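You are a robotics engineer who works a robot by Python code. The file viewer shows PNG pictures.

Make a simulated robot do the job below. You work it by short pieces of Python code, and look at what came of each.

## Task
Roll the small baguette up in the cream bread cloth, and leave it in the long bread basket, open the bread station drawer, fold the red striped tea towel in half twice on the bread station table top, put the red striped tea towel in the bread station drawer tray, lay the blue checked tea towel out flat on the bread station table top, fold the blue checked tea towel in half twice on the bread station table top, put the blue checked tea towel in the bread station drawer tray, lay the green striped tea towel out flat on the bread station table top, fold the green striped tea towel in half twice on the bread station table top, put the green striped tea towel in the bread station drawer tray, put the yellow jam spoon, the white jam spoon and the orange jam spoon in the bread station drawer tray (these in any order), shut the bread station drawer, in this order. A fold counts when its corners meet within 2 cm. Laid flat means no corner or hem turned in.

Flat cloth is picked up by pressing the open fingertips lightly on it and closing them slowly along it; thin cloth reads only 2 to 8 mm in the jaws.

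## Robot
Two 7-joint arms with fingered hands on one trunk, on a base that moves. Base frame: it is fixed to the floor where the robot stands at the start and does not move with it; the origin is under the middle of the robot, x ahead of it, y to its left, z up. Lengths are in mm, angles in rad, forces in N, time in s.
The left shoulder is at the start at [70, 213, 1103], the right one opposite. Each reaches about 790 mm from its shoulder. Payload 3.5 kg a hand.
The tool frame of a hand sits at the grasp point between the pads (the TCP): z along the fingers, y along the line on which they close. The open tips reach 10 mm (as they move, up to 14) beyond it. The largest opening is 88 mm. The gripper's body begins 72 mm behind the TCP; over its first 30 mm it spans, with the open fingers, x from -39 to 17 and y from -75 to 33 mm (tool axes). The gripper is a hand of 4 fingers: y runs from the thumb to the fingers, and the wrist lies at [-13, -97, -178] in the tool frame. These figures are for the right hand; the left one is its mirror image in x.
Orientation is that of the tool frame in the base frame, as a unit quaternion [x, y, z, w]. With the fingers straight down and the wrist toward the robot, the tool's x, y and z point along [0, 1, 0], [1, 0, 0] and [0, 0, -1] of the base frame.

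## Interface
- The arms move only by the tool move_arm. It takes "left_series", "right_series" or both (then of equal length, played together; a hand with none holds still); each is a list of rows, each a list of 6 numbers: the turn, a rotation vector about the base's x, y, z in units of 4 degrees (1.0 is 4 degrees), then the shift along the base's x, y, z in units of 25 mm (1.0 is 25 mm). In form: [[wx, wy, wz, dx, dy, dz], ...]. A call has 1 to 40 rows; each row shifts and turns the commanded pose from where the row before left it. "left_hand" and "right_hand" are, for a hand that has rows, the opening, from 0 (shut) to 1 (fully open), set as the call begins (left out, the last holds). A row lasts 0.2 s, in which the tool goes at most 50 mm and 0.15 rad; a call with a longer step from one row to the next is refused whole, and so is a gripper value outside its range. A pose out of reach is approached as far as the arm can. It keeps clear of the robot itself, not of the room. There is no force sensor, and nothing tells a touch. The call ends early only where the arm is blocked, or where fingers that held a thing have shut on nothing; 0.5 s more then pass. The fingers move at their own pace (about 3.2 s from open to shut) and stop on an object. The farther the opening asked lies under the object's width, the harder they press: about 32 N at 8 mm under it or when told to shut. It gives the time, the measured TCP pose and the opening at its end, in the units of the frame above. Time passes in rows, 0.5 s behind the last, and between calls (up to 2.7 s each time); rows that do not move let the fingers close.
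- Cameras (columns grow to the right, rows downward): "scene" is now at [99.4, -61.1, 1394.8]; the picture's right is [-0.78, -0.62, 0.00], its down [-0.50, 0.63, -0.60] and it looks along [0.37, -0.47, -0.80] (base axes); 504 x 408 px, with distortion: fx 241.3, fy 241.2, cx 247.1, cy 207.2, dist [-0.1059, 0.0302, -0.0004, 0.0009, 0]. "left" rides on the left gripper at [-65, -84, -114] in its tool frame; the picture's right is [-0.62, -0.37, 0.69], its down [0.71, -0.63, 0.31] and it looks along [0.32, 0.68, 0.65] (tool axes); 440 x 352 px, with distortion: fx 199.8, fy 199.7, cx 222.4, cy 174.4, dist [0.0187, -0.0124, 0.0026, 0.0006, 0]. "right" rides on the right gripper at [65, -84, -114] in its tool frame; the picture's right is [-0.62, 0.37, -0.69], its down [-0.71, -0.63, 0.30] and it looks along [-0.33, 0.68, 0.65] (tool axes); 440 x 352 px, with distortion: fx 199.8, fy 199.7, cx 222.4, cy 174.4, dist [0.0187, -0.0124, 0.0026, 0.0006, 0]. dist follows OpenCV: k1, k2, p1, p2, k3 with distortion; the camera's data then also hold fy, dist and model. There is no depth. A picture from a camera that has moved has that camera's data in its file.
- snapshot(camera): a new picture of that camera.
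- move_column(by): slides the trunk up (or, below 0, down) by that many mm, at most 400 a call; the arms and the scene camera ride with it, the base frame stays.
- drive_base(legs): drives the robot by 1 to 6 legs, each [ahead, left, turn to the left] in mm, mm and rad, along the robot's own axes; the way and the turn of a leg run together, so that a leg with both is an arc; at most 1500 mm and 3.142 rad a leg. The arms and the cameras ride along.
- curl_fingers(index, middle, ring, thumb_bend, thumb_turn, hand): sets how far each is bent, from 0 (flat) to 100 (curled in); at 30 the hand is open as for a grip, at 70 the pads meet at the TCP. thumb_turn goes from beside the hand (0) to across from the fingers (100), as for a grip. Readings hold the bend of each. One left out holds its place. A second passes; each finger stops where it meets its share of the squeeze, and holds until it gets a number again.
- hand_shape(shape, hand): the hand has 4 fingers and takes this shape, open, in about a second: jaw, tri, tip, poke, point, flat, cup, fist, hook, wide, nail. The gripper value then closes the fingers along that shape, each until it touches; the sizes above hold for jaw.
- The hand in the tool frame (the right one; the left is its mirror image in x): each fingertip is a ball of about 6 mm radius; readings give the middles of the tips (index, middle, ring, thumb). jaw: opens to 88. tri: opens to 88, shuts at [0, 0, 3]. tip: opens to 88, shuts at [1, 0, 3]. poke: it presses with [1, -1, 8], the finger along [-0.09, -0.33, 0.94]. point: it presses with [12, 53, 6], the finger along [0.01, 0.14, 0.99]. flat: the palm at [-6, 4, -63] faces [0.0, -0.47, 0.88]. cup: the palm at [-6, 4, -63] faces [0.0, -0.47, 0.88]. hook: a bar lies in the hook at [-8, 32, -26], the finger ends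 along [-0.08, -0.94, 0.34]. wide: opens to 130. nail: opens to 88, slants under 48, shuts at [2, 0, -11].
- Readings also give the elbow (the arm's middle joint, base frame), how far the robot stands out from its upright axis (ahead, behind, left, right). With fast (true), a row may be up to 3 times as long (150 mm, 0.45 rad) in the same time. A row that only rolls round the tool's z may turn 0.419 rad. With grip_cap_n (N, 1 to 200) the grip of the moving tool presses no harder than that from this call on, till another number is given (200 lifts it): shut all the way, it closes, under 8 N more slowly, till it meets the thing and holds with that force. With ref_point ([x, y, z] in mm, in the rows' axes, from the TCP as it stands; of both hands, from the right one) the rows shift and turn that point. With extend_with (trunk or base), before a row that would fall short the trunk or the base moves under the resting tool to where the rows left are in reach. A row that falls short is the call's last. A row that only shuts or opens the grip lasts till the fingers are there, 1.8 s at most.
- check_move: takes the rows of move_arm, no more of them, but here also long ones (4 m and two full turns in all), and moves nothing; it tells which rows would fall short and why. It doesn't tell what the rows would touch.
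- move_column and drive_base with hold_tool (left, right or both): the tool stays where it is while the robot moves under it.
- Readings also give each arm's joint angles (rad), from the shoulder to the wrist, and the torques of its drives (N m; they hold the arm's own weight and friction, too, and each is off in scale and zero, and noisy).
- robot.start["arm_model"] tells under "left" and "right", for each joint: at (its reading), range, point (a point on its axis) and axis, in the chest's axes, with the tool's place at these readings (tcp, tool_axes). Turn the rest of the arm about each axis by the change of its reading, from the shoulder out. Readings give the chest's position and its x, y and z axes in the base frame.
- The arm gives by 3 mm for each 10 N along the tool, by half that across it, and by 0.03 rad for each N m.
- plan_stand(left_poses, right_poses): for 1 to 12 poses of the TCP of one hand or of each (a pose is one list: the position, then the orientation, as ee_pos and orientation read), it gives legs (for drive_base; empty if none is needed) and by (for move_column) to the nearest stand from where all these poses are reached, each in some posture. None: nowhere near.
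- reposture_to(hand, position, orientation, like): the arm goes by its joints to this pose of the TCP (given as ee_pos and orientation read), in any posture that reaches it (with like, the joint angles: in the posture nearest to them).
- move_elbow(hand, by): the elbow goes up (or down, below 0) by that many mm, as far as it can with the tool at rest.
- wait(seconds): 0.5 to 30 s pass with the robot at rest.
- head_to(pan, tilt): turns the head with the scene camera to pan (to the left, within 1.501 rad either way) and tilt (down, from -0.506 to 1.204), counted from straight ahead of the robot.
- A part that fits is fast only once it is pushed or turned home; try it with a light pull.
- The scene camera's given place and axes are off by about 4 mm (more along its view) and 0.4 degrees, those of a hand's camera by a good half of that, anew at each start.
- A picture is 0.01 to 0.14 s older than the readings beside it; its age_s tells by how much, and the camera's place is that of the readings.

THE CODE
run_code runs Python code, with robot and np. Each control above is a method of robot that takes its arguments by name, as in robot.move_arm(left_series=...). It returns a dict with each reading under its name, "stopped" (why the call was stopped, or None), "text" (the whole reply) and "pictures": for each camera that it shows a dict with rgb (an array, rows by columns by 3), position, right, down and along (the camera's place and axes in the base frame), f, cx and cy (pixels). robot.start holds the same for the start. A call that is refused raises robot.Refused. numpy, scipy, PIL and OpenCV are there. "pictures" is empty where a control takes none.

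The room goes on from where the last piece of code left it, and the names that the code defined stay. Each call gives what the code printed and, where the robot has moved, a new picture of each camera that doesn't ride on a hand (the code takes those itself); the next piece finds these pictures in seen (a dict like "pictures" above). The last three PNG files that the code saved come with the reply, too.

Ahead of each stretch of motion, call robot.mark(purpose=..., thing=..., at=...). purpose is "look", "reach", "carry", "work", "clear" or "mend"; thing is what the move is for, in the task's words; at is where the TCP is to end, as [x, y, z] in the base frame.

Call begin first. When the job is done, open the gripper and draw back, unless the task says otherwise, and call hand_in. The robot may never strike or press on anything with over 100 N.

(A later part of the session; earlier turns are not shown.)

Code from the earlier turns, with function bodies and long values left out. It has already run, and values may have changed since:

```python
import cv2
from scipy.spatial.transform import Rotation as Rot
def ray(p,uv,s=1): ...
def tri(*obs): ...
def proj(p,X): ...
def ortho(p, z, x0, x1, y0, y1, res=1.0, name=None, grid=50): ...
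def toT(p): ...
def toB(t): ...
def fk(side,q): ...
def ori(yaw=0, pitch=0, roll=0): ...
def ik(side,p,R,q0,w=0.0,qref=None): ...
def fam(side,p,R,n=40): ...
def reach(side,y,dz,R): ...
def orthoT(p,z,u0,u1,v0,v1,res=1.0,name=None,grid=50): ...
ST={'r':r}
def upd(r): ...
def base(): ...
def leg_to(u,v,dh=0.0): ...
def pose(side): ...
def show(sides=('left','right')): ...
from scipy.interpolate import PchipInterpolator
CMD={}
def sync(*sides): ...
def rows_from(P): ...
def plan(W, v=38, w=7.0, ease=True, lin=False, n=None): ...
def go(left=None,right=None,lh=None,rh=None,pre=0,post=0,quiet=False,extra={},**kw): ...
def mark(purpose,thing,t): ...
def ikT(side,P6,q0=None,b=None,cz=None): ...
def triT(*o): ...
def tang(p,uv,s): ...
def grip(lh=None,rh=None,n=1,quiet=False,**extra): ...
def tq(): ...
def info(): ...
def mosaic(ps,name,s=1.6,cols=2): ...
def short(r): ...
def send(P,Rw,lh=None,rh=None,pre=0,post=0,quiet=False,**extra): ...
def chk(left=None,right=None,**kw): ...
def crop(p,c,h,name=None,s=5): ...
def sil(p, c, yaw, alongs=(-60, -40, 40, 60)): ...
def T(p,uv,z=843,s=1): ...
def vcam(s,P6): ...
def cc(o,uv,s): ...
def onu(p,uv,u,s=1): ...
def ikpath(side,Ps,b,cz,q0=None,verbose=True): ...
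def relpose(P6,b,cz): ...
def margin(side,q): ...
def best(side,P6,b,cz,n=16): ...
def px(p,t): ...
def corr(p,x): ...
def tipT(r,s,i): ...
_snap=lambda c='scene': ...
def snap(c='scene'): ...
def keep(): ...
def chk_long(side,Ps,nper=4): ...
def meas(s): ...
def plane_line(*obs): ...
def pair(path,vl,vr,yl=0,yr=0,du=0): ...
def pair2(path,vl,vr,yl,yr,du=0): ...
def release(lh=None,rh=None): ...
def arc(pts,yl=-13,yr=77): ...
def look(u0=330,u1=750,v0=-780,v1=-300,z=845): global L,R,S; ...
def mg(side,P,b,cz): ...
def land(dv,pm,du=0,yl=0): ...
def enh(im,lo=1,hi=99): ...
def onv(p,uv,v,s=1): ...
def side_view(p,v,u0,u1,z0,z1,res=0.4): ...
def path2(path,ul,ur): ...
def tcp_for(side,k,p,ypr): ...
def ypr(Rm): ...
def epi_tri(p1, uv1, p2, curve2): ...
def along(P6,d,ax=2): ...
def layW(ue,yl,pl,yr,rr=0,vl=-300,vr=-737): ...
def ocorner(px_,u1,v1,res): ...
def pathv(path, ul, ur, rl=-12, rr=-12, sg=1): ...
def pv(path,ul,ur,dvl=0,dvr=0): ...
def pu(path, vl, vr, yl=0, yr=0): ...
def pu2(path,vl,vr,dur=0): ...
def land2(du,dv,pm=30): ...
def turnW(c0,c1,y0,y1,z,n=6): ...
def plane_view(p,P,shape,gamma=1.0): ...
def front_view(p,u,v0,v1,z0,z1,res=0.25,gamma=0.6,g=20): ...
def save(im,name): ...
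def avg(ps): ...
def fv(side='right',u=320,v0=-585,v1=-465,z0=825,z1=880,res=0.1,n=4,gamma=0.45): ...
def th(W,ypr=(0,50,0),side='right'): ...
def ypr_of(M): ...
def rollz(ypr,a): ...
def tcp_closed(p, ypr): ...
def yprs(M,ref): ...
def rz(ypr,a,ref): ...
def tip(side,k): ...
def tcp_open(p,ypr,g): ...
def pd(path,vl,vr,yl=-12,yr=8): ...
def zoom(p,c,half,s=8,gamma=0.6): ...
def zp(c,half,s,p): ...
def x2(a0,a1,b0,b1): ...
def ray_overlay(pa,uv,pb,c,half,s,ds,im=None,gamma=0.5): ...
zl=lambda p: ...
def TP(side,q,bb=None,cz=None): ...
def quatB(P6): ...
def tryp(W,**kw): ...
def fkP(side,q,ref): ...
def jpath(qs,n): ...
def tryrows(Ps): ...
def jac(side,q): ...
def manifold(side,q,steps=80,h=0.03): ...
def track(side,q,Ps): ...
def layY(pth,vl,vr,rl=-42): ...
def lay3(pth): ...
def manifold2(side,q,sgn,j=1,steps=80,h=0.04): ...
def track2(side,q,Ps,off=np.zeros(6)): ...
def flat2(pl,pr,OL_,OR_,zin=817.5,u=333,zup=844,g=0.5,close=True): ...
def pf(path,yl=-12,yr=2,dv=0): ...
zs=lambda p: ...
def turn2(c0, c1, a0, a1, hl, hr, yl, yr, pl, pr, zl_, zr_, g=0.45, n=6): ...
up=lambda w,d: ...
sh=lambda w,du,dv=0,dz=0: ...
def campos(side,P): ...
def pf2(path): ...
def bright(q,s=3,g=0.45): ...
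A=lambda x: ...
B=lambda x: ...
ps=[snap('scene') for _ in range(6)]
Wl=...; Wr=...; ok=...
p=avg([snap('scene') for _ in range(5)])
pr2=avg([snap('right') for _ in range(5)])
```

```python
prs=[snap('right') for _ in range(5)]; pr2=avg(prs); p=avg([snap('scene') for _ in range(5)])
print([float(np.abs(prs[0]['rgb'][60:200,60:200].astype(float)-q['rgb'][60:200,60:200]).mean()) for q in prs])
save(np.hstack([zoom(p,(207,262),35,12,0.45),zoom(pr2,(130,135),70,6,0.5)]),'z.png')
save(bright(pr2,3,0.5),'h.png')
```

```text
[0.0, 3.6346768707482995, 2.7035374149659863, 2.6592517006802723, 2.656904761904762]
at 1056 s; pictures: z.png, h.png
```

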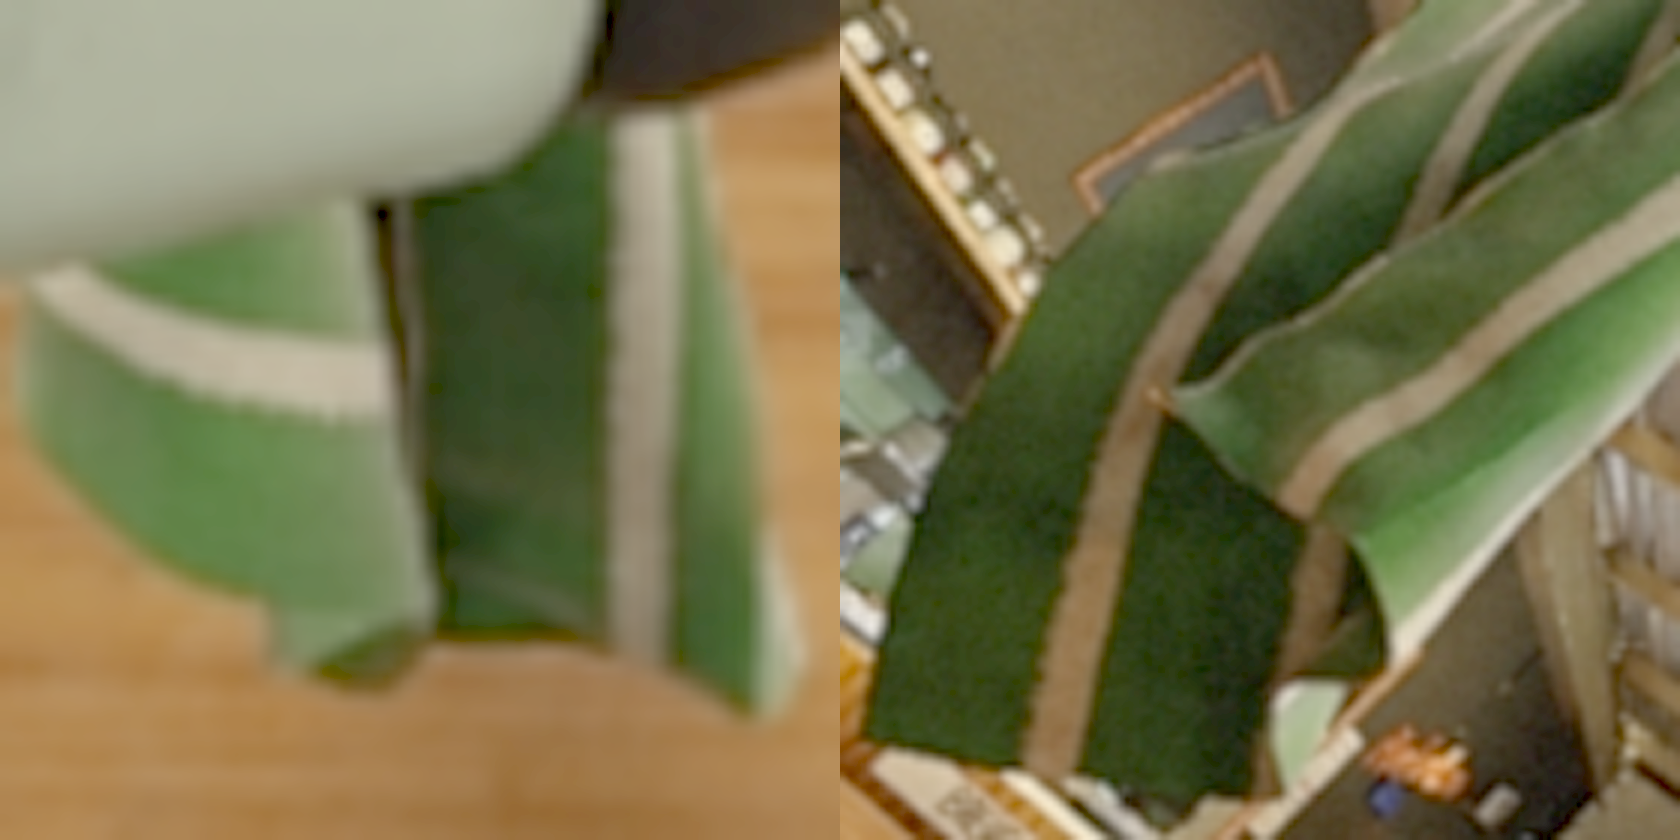

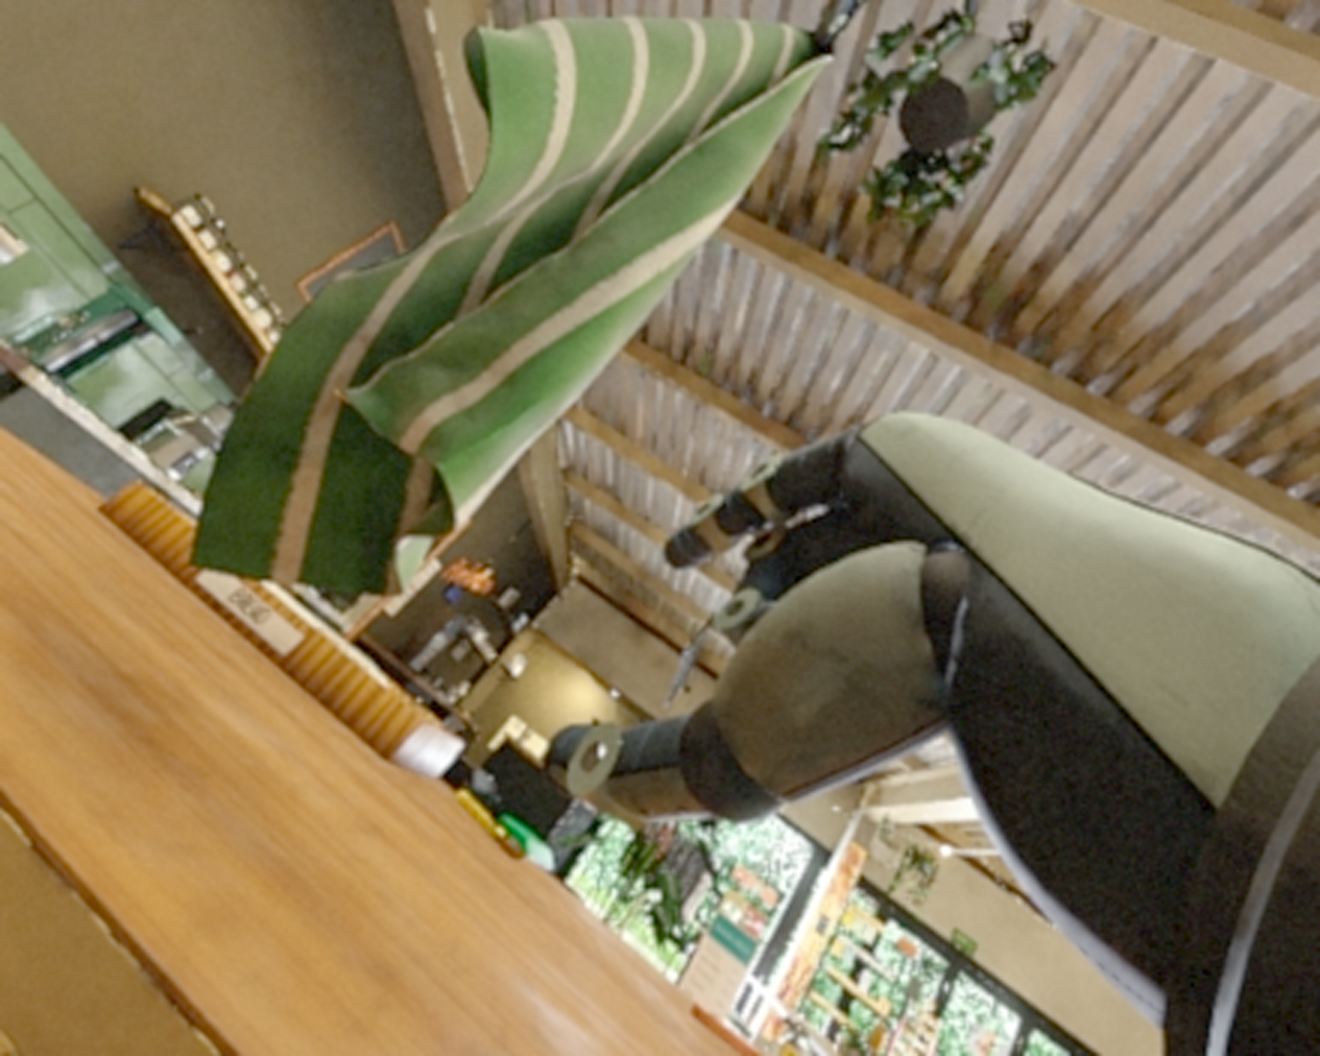

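```python
B0=triT((pr2,zp((130,135),70,6,(1150-840,392)),1),(p,zp((207,262),35,12,(440,635)),1)); print('B',B0)
for nm,a,b in [('stripe1',(1297-840,512),(640,660)),('roll',(1400-840,668),(770,715))]:
    print(nm,triT((pr2,zp((130,135),70,6,a),1),(p,zp((207,262),35,12,b),1)))
print('C',triT((pr2,zp((130,135),70,6,(865-840,738)),1),(p,zp((207,262),35,12,(370,685)),1)))
```

```text
B (array([ 409.5, -431.5,  988.1]), [3.7, 3.7])
stripe1 (array([ 408.2, -480.6,  984.5]), [0.5, 0.5])
roll (array([ 409.5, -517.6,  968.8]), [7.7, 7.7])
C (array([ 475.5, -397.3,  887.6]), [0.7, 0.7])
at 1056 s; pictures: none, as the robot has not moved
```

```python
from scipy.spatial.transform import Slerp
def spin(P6,ang):
    R=ori(*P6[3:]); return R@Rot.from_euler('z',ang,degrees=True).as_matrix()
def planR(W,v=30,w=6.0):
    # W: side -> list of (pos,R); slerp between waypoints
    K={s:[(CMD[s][:3],ori(*CMD[s][3:]))]+[(np.array(p_,float),R_) for p_,R_ in W[s]] for s in W}
    m=len(next(iter(K.values()))); seg=np.zeros(m-1)
    for s,k in K.items():
        for i in range(m-1):
            seg[i]=max(seg[i],np.linalg.norm(k[i+1][0]-k[i][0])/v,np.degrees(Rot.from_matrix(k[i+1][1]@k[i][1].T).magnitude())/w,1e-3)
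    S=np.r_[0,np.cumsum(seg)]; N=int(np.ceil(S[-1]+1)); wt=np.ones(N)
    if N>=3: wt[0]=wt[-1]=0.45
    t=np.minimum(np.r_[0,np.cumsum(wt)]/wt.sum()*S[-1],S[-1]); P={}
    for s,k in K.items():
        pos=PchipInterpolator(S,np.array([a for a,_ in k]))(t) if m>2 else np.stack([np.interp(t,S,[k[0][0][j],k[1][0][j]]) for j in range(3)],1)
        Rs=Slerp(S,Rot.from_matrix(np.array([b for _,b in k])))(t).as_matrix()
        P[s]=np.array([np.r_[a,ypr(b)] for a,b in zip(pos,Rs)])
    return P,{s:rows_from(P[s]) for s in P}
def chkR(left=None,right=None,**kw):
    P,Rw=planR({s:x for s,x in (('left',left),('right',right)) if x is not None},**kw)
    t=robot.check_move(**{s+'_series':Rw[s][:40] for s in Rw})['text']
    t='\n'.join(l for l in t.split('\n') if 'fingertips at' not in l)
    print(len(next(iter(Rw.values()))),'rows:',t); return 'every row is in reach' in t
def goR(left=None,right=None,lh=None,rh=None,pre=0,post=0,quiet=False,extra={},**kw):
    P,Rw=planR({s:x for s,x in (('left',left),('right',right)) if x is not None},**kw)
    return send(P,Rw,lh,rh,pre,post,quiet,**extra)
print([ (j['range']) for j in robot.start['arm_model']['left']['joints']] if 'joints' in robot.start['arm_model']['left'] else robot.start['arm_model']['left'].keys())
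print(spin([0,0,0,0,90,0],-90).round(2))
for sg in (-1,1):
    Wl=[([412,-450,1470],spin([0,0,0,0,80,0],sg*60)),([416,-465,1470],spin([0,0,0,-15,82,0],sg*120)),([420,-480,1470],spin([0,0,0,-25,88,0],sg*178))]
    print(sg); chkR(left=Wl,v=25,w=7)
```

```text
dict_keys(['at', 'range', 'point', 'axis', 'slides', 'tcp', 'tool_axes'])
[[-0.  0.  1.]
 [ 0.  1.  0.]
 [-1.  0. -0.]]
-1
27 rows: every row is in reach
1
28 rows: every row is in reach
at 1056 s; pictures: scene
```

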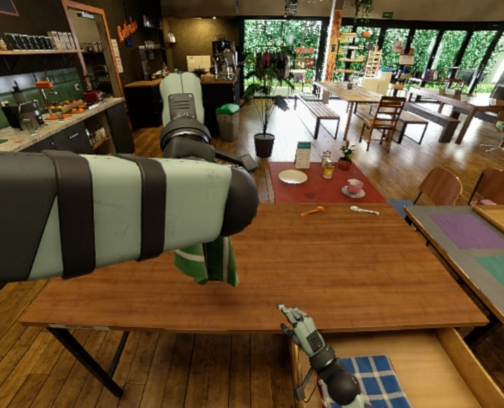

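```python
Wl=[([414,-450,1470],spin([0,0,0,0,78,0],-65)),([420,-465,1470],spin([0,0,0,-12,78,0],-130))]
if chkR(left=Wl,v=25,w=6):
    mark('work','green striped tea towel',[420,-465,1470])
    goR(left=Wl,v=25,w=6,extra=dict(grip_cap_n=7.5))
    print(ST['r']['left_fingertips'])
    upd(robot.wait(seconds=4))
    pr2=snap('right'); p=snap('scene')
    save(bright(pr2,3,0.5),'h.png'); save(zoom(p,(210,215),100,5,0.55),'z.png')
```

```text
23 rows: every row is in reach
t 1061.1 stopped None base [-161.84 -538.39    0.01] chest z 1222.4
  left [ 420.1 -465.1 1469.8] ypr [ 88.1 -38.8 -74.5] gap 0.0 bend [74.0, 100.0, 100.0, 70.0, 100.0] elbow [  23. -405. 1484.] q [ 2.8  -0.2   0.77  0.96  1.3  -0.56  1.74]
   err left [ 0.1 -0.1 -0.2  0.2  0.1 -0. ]
[[-3.9, -5.9, 0.0], [6.9, -0.6, -48.3], [21.3, -2.9, -54.5], [4.8, 2.5, 0.6]]
at 1067 s; pictures: scene, h.png, z.png
```

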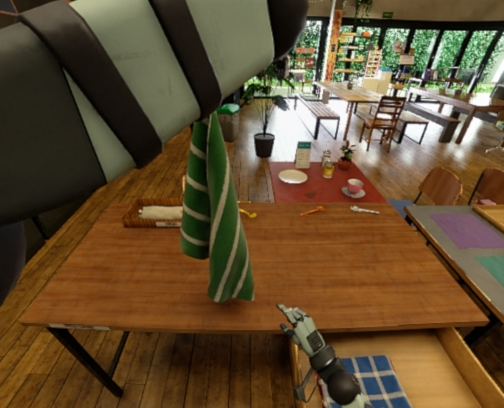

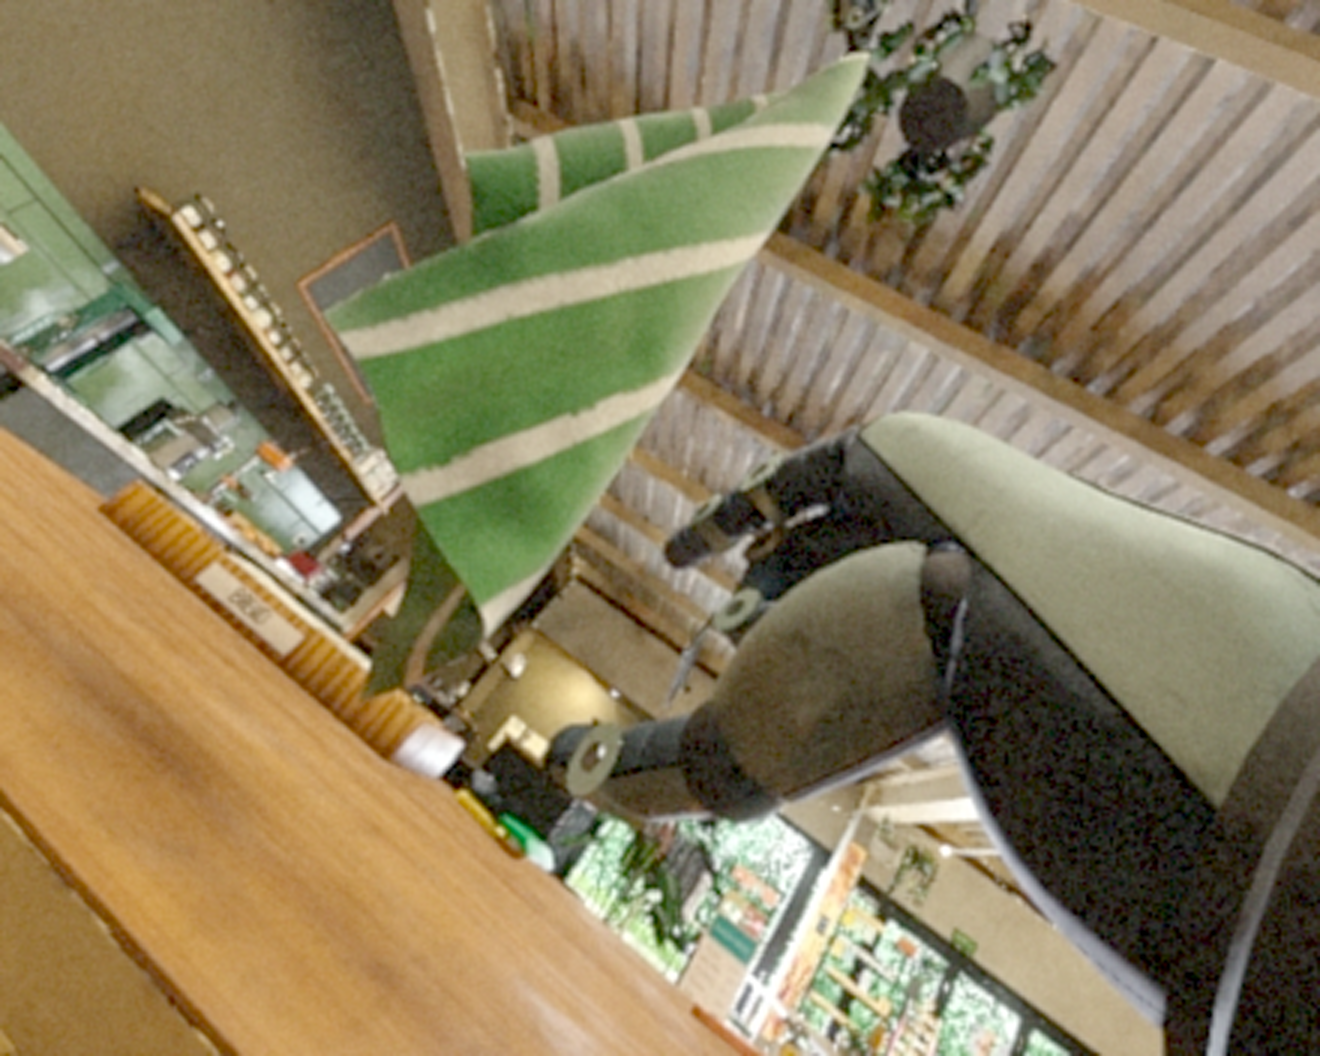

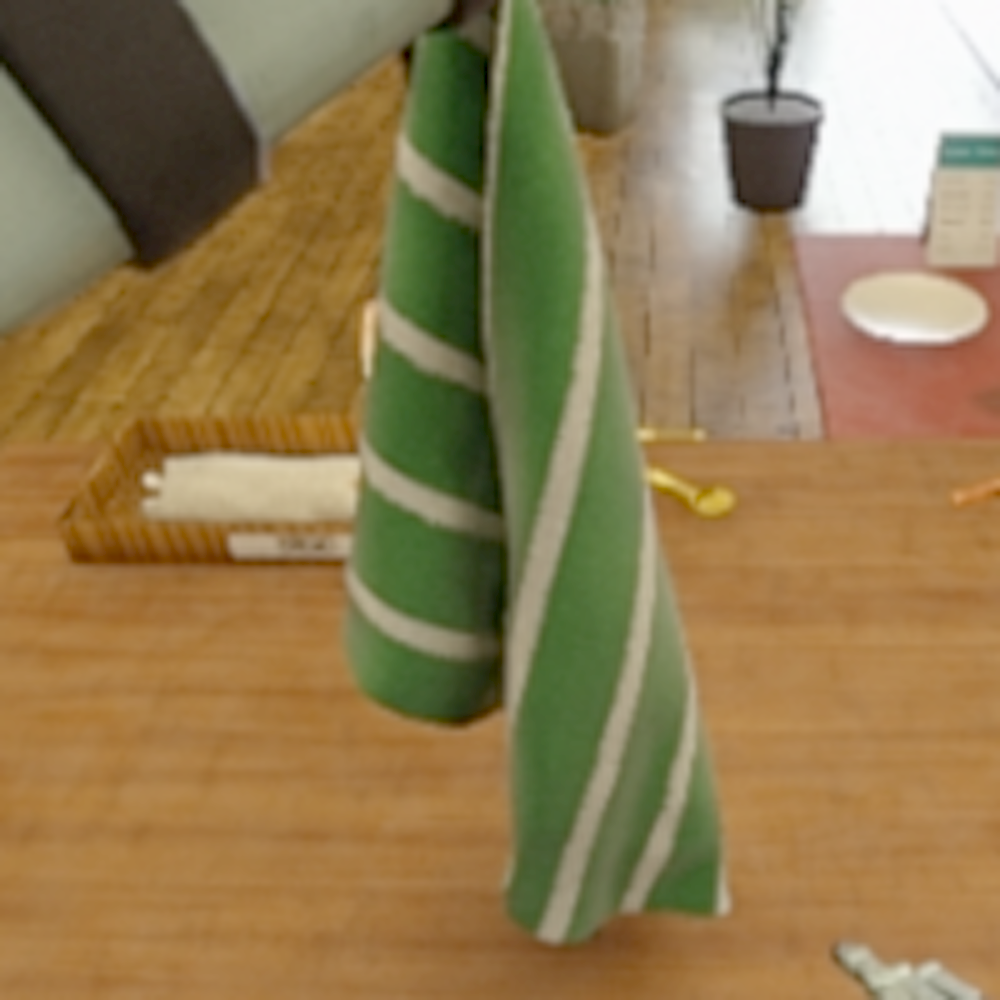

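```python
pl2=avg([snap('left') for _ in range(4)])
save(np.hstack([bright(pl2,2,0.55),cv2.resize(zoom(pl2,(235,210),44,8,0.5),(704,704))]),'h.png')
pr2=avg([snap('right') for _ in range(4)]); p=avg([snap('scene') for _ in range(4)])
save(np.hstack([zoom(p,(225,270),35,12,0.45),zoom(pr2,(140,160),70,6,0.45)]),'z.png')
print(robot.start['arm_model']['left']['range'])
```

```text
[[-1.15192, 2.96706], [-0.40143, 2.56563], [-2.56563, 2.56563], [0.03491, 2.51327], [-1.46608, 1.46608], [-2.00713, 2.00713], [-3.00197, 3.00197]]
at 1074 s; pictures: h.png, z.png
```

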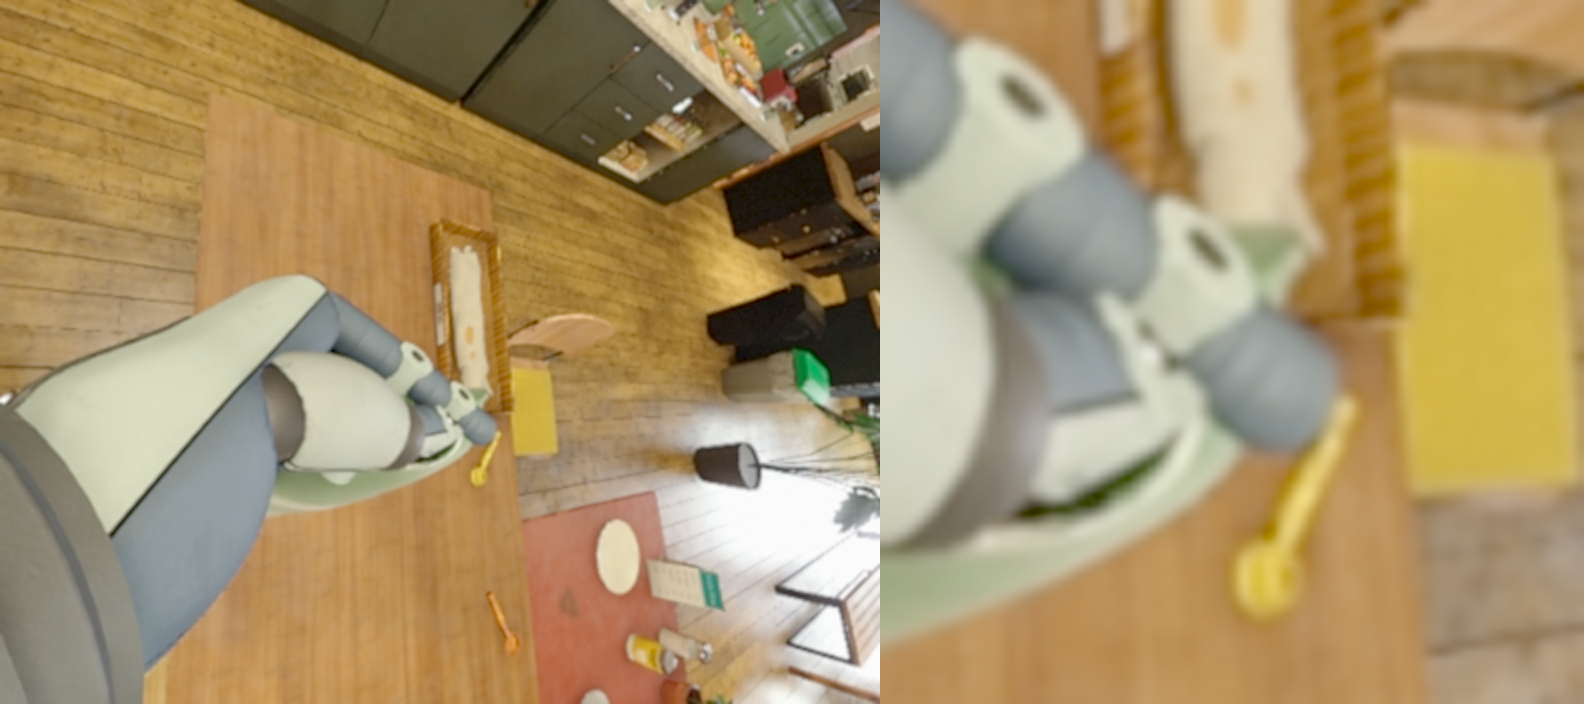

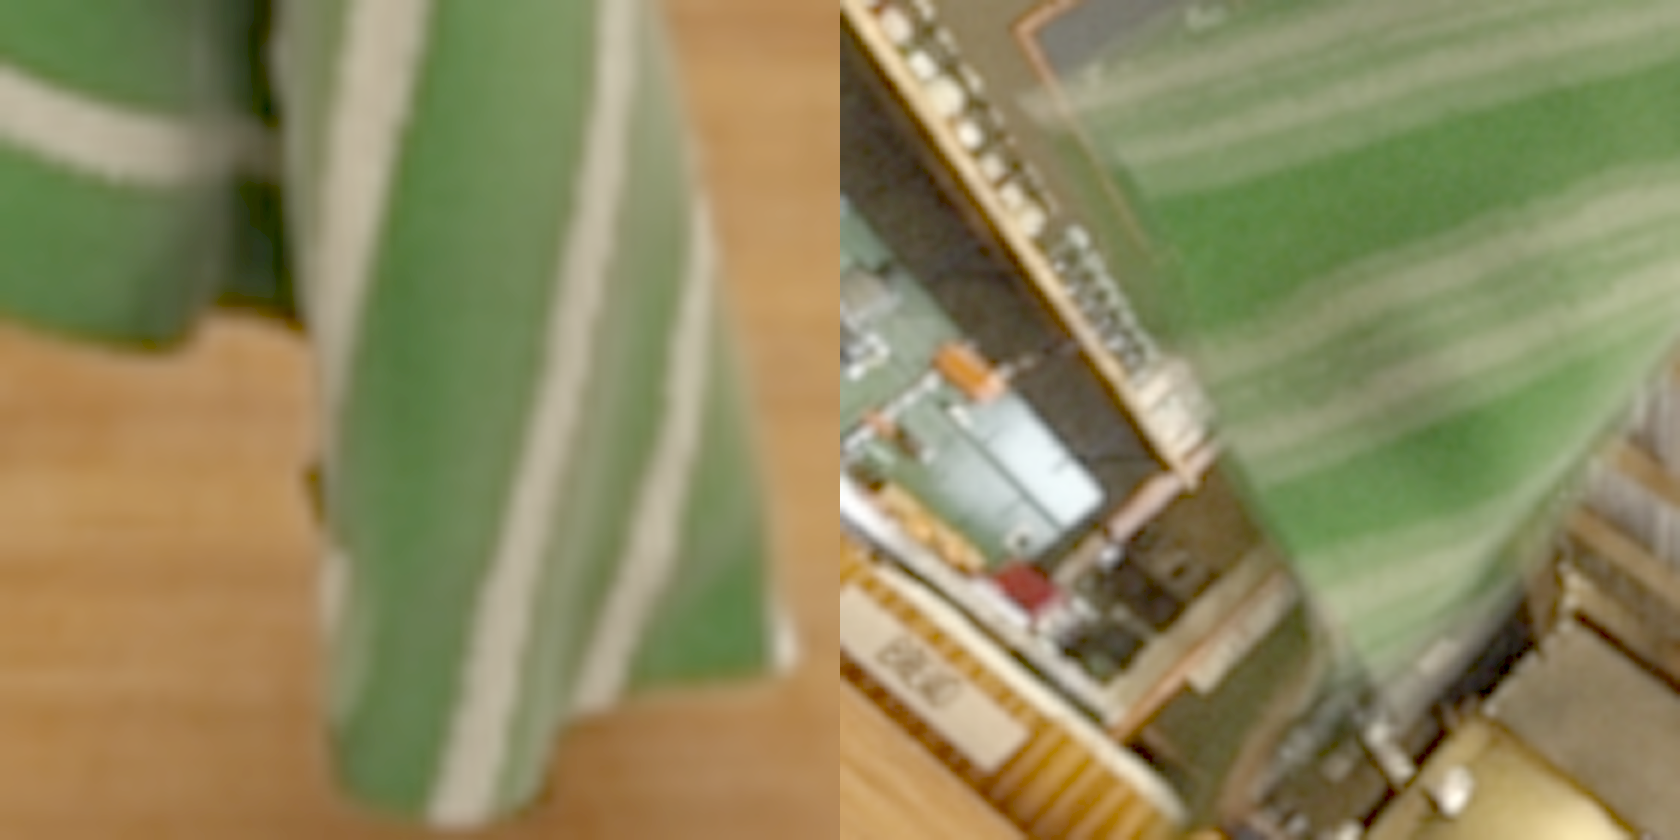

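```python
Wl=[([420,-465,1470],spin([0,0,0,-12,78,0],-70)),([420,-465,1470],spin([0,0,0,-14,78,0],-10)),([420,-465,1470],spin([0,0,0,-16,78,0],50))]
if chkR(left=Wl,v=25,w=5.5):
    mark('mend','green striped tea towel',[420,-465,1470])
    goR(left=Wl,v=25,w=5.5)
    print(ST['r']['left_fingertips'])
    upd(robot.wait(seconds=3))
    pr2=snap('right'); p=snap('scene')
    save(bright(pr2,3,0.5),'h.png'); save(zoom(p,(210,200),110,5,0.55),'z.png')
```

```text
34 rows: every row is in reach
t 1082.0 stopped None base [-161.84 -538.39    0.01] chest z 1223.2
  left [ 418.6 -465.6 1470.8] ypr [-96.2  39.1  74.4] gap 0.0 bend [74.0, 100.0, 100.0, 70.0, 100.0] elbow [  10. -187. 1464.] q [ 2.84  0.54  0.49  1.73 -0.44  0.15 -1.52]
   err left [-1.4 -0.6  0.8 -0.1  0.1 -0.1]
[[-4.1, -6.9, -1.2], [6.9, -0.6, -48.3], [21.3, -2.9, -54.5], [5.3, 3.8, 0.0]]
at 1087 s; pictures: scene, h.png, z.png
```

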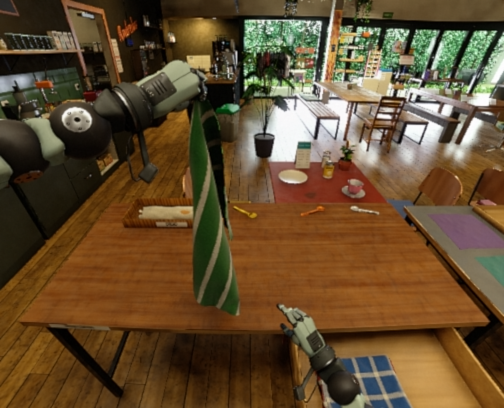

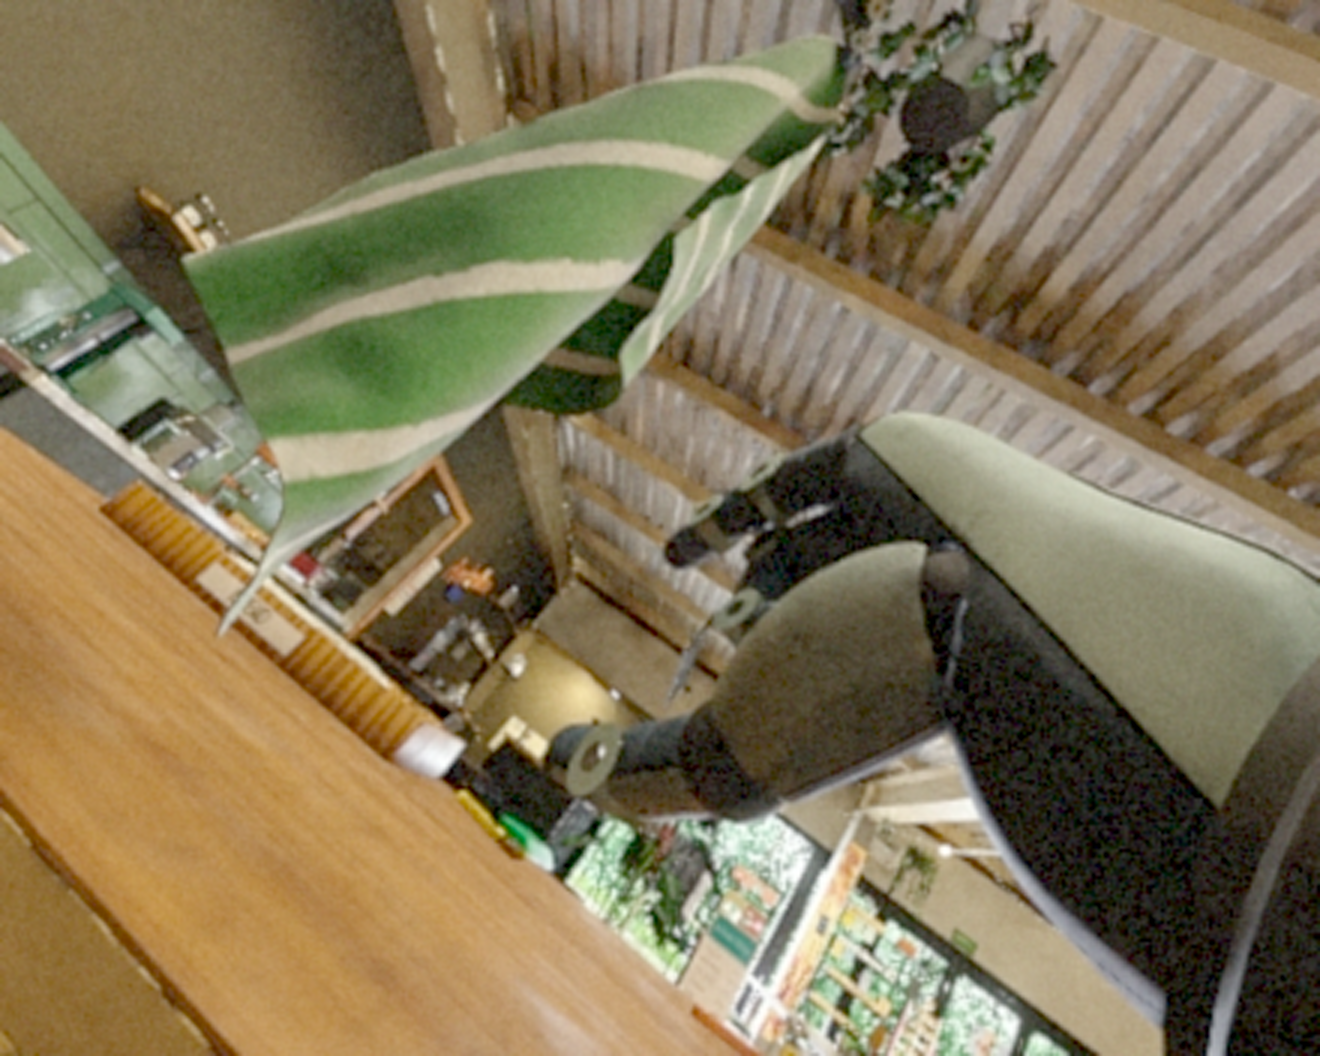

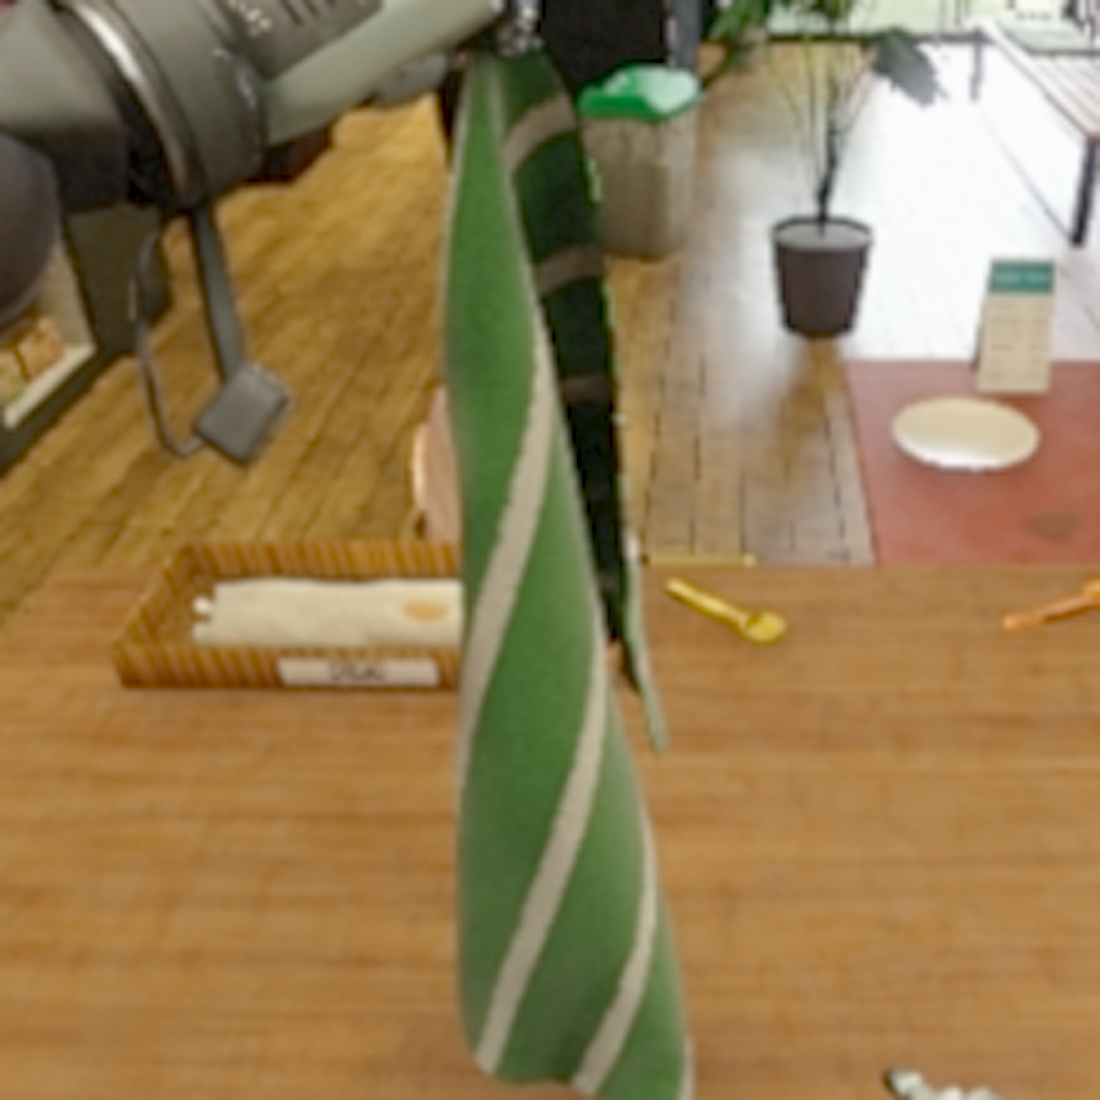

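```python
prs=[snap('right') for _ in range(3)]; p=snap('scene'); prs+=[snap('right') for _ in range(3)]
print([round(float(np.abs(prs[0]['rgb'][20:200,60:280].astype(float)-q['rgb'][20:200,60:280]).mean()),1) for q in prs])
pr2=avg(prs[2:4])
save(np.hstack([zoom(p,(222,205),42,10,0.42),zoom(pr2,(215,95),60,7,0.5)]),'z.png')
```

```text
[0.0, 9.1, 6.0, 6.7, 8.6, 15.5]
at 1090 s; pictures: z.png
```

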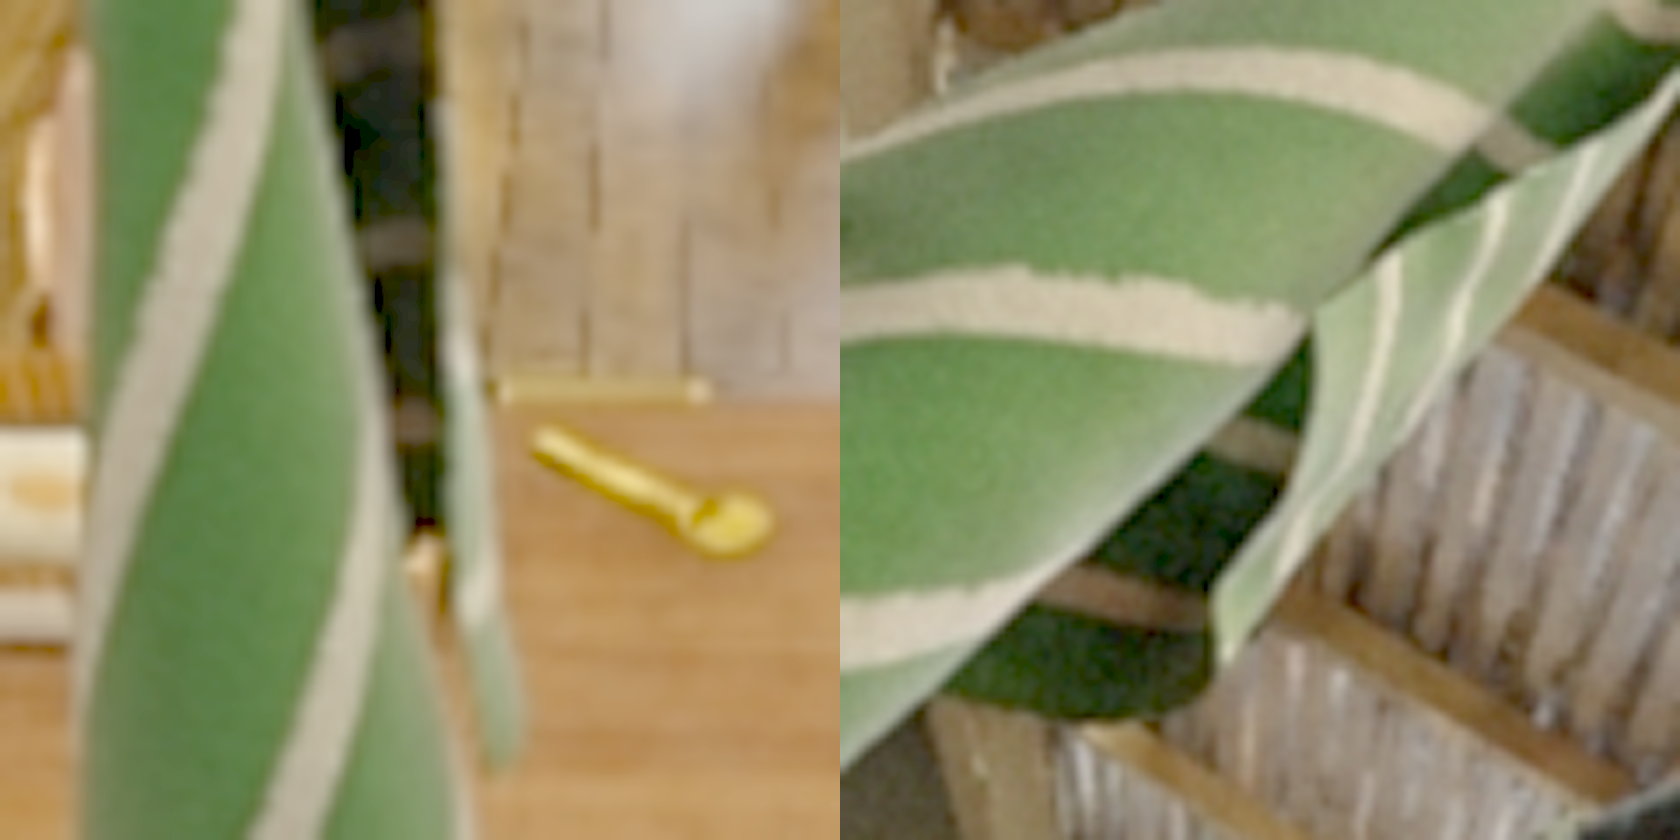

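```python
Rz_=lambda x:zp((215,95),60,7,(x[0]-840,x[1])); Sz_=lambda x:zp((222,205),42,10,x)
D,e=triT((pr2,Rz_((1312,315)),1),(p,Sz_((500,770)),1)); print('D',D,e,np.linalg.norm(D-meas('left')[:3]))
print('stripe end',triT((pr2,Rz_((1388,255)),1),(p,Sz_((480,605)),1)))
def onv(q,uv,v):
    a=T(q,uv,1000).astype(float); c=toT(q['position']); return (c+(a-c)*(v-c[1])/(a[1]-c[1])).round(1)
for x in [(1312,315),(1388,255),(1500,188),(1310,420),(1280,500),(1215,595),(1220,660)]: print(x,onv(pr2,Rz_(x),D[1]))
for x in [(400,560),(460,800),(300,10)]: print(T(p,Sz_(x),1130))
print(ST['r']['right_shape'])
```

```text
D [ 389.1 -500.1 1159.9] [2.5, 2.5] 314.0282455842177
stripe end (array([ 397.8, -496. , 1200.9]), [3.5, 3.5])
(1312, 315) [ 385.1 -500.1 1155.7]
(1388, 255) [ 386.8 -500.1 1187.3]
(1500, 188) [ 396.2 -500.1 1241.8]
(1310, 420) [ 416.7 -500.1 1158.8]
(1280, 500) [ 435.  -500.1 1148. ]
(1215, 595) [ 447.8 -500.1 1120.8]
(1220, 660) [ 475.2 -500.1 1123.4]
[ 509.  -466.6 1130. ]
[ 412.5 -489.9 1130. ]
[ 872.5 -392.8 1130. ]
tip
at 1090 s; pictures: none, as the robot has not moved
```

```python
az=30
RG=spin([0,0,0,az,90,0],90); f=RG[:,2]; G=np.array([404,-499,1177.])
Wr=[([312,-610,1060],spin([0,0,0,33,80,0],45)),(G-75*f,RG)]
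if chkR(right=Wr+[(G,RG)],v=30,w=7):
    mark('reach','green striped tea towel',G)
    upd(robot.hand_shape(shape='tri',hand='right'))
    goR(right=Wr,v=30,w=7,rh=0.42)
    print(ST['r']['right_fingertips'],ST['r']['left_fingertips'])
    pr3=avg([snap('right') for _ in range(2)]); p3=snap('scene')
    save(bright(pr3,3,0.5),'h.png'); save(zoom(p3,(235,225),60,8,0.45),'z.png')
```

```text
17 rows: right hand would fall short: row 13, 14 (row 13: the arm would meet the robot's body; short by 20.0 mm and 0.122 rad; another posture of the arm reaches the last pose; with extend_with the robot looks for a place from which the rows are in reach)
at 1090 s; pictures: scene
```

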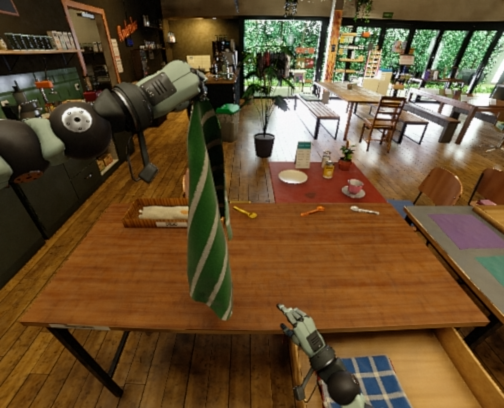

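```python
res=[]
for az,pt,sp in [(38,90,90),(45,90,90),(35,78,90),(35,100,90),(35,90,78),(42,80,80)]:
    RG=spin([0,0,0,az,pt,0],sp); f=RG[:,2]
    Wr=[([325,-615,1060],spin([0,0,0,38,76,0],45)),(G-65*f,RG)]
    print(az,pt,sp,end=' '); res.append(chkR(right=Wr+[(G,RG)],v=30,w=7))
ps=[];prs=[]
for k in range(4): ps.append(snap('scene')); prs.append(snap('right'))
save(np.vstack([np.hstack([zoom(q,(218,215),42,5,0.42) for q in ps]),np.hstack([zoom(q,(215,100),70,3,0.5) for q in prs])]),'z.png')
```

```text
38 90 90 17 rows: every row is in reach
45 90 90 17 rows: every row is in reach
35 78 90 17 rows: right hand would fall short: row 12, 13, 14 (row 12: the arm would meet the robot's body; short by 9.0 mm and 0.035 rad; another posture of the arm reaches the last pose; with extend_with the robot looks for a place from which the rows are in reach)
35 100 90 17 rows: every row is in reach
35 90 78 15 rows: every row is in reach
42 80 80 15 rows: every row is in reach
at 1090 s; pictures: scene, z.png
```

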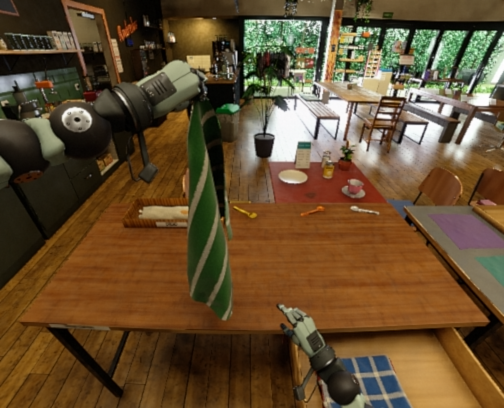

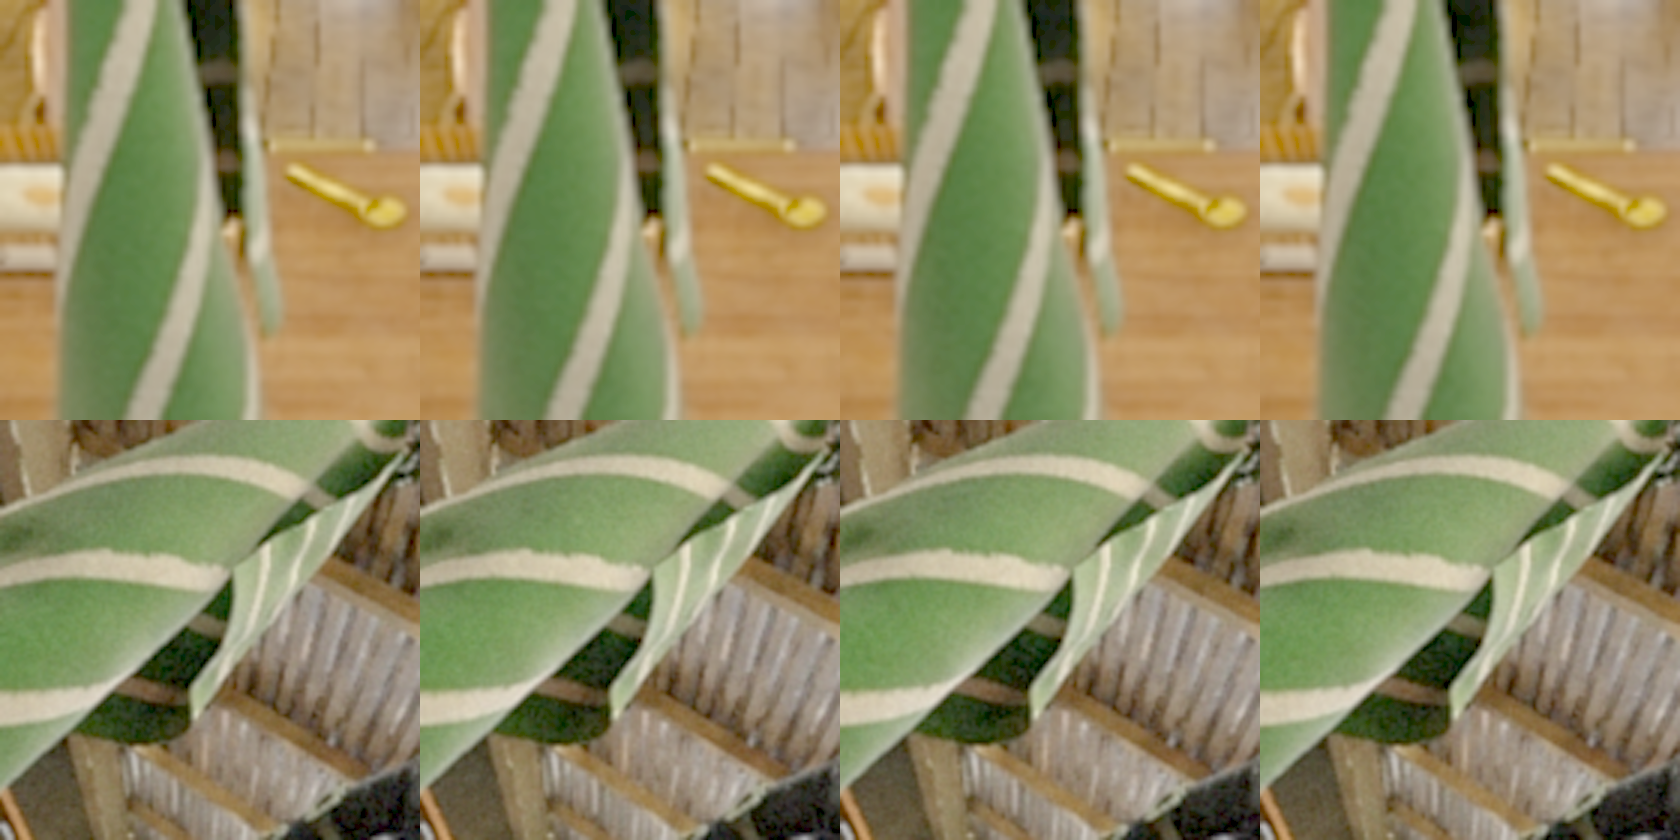

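```python
pr2=avg(prs); p=avg(ps)
D,e=triT((pr2,zp((215,100),70,3,(233,572-420)),1),(p,zp((218,215),42,5,(272,335)),1)); print(D,e)
RG=spin([0,0,0,35,100,0],88); f=RG[:,2]; G=D+np.array([17,1,20.])
Wr=[([325,-615,1060],spin([0,0,0,38,80,0],45)),(G-65*f,RG)]
if chkR(right=Wr+[(G,RG)],v=30,w=7):
    mark('reach','green striped tea towel',G)
    upd(robot.hand_shape(shape='tri',hand='right'))
    goR(right=Wr,v=30,w=7,rh=0.42)
    print(ST['r']['right_fingertips'],ST['r']['left_fingertips'])
    pr3=avg([snap('right') for _ in range(3)]); p3=avg([snap('scene') for _ in range(2)])
    save(bright(pr3,3,0.5),'h.png'); save(zoom(p3,(235,225),60,8,0.45),'z.png')
```

```text
[ 389.6 -501.  1159.4] [2.5, 2.5]
17 rows: every row is in reach
t 1095.3 stopped None base [-161.84 -538.39    0.01] chest z 1222.6
  right [ 354.3 -536.1 1168.2] ypr [-55.5   2.   99.9] gap 37.0 bend [53.0, 53.0, 95.0, 53.0, 100.0] elbow [  32. -707.  957.] q [ 0.38 -0.07  2.12  2.09 -1.26  0.43 -2.09]
   err right [ 0.1  0.6  0.1 -0.2  0.  -0.1]
[[6.1, 24.7, 2.8], [-7.4, 25.9, 3.4], [-20.9, -6.0, -46.2], [-0.3, -25.2, 1.8]] [[-4.1, -6.9, -1.2], [6.9, -0.6, -48.3], [21.3, -2.9, -54.5], [5.3, 3.8, 0.0]]
at 1097 s; pictures: scene, h.png, z.png
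```

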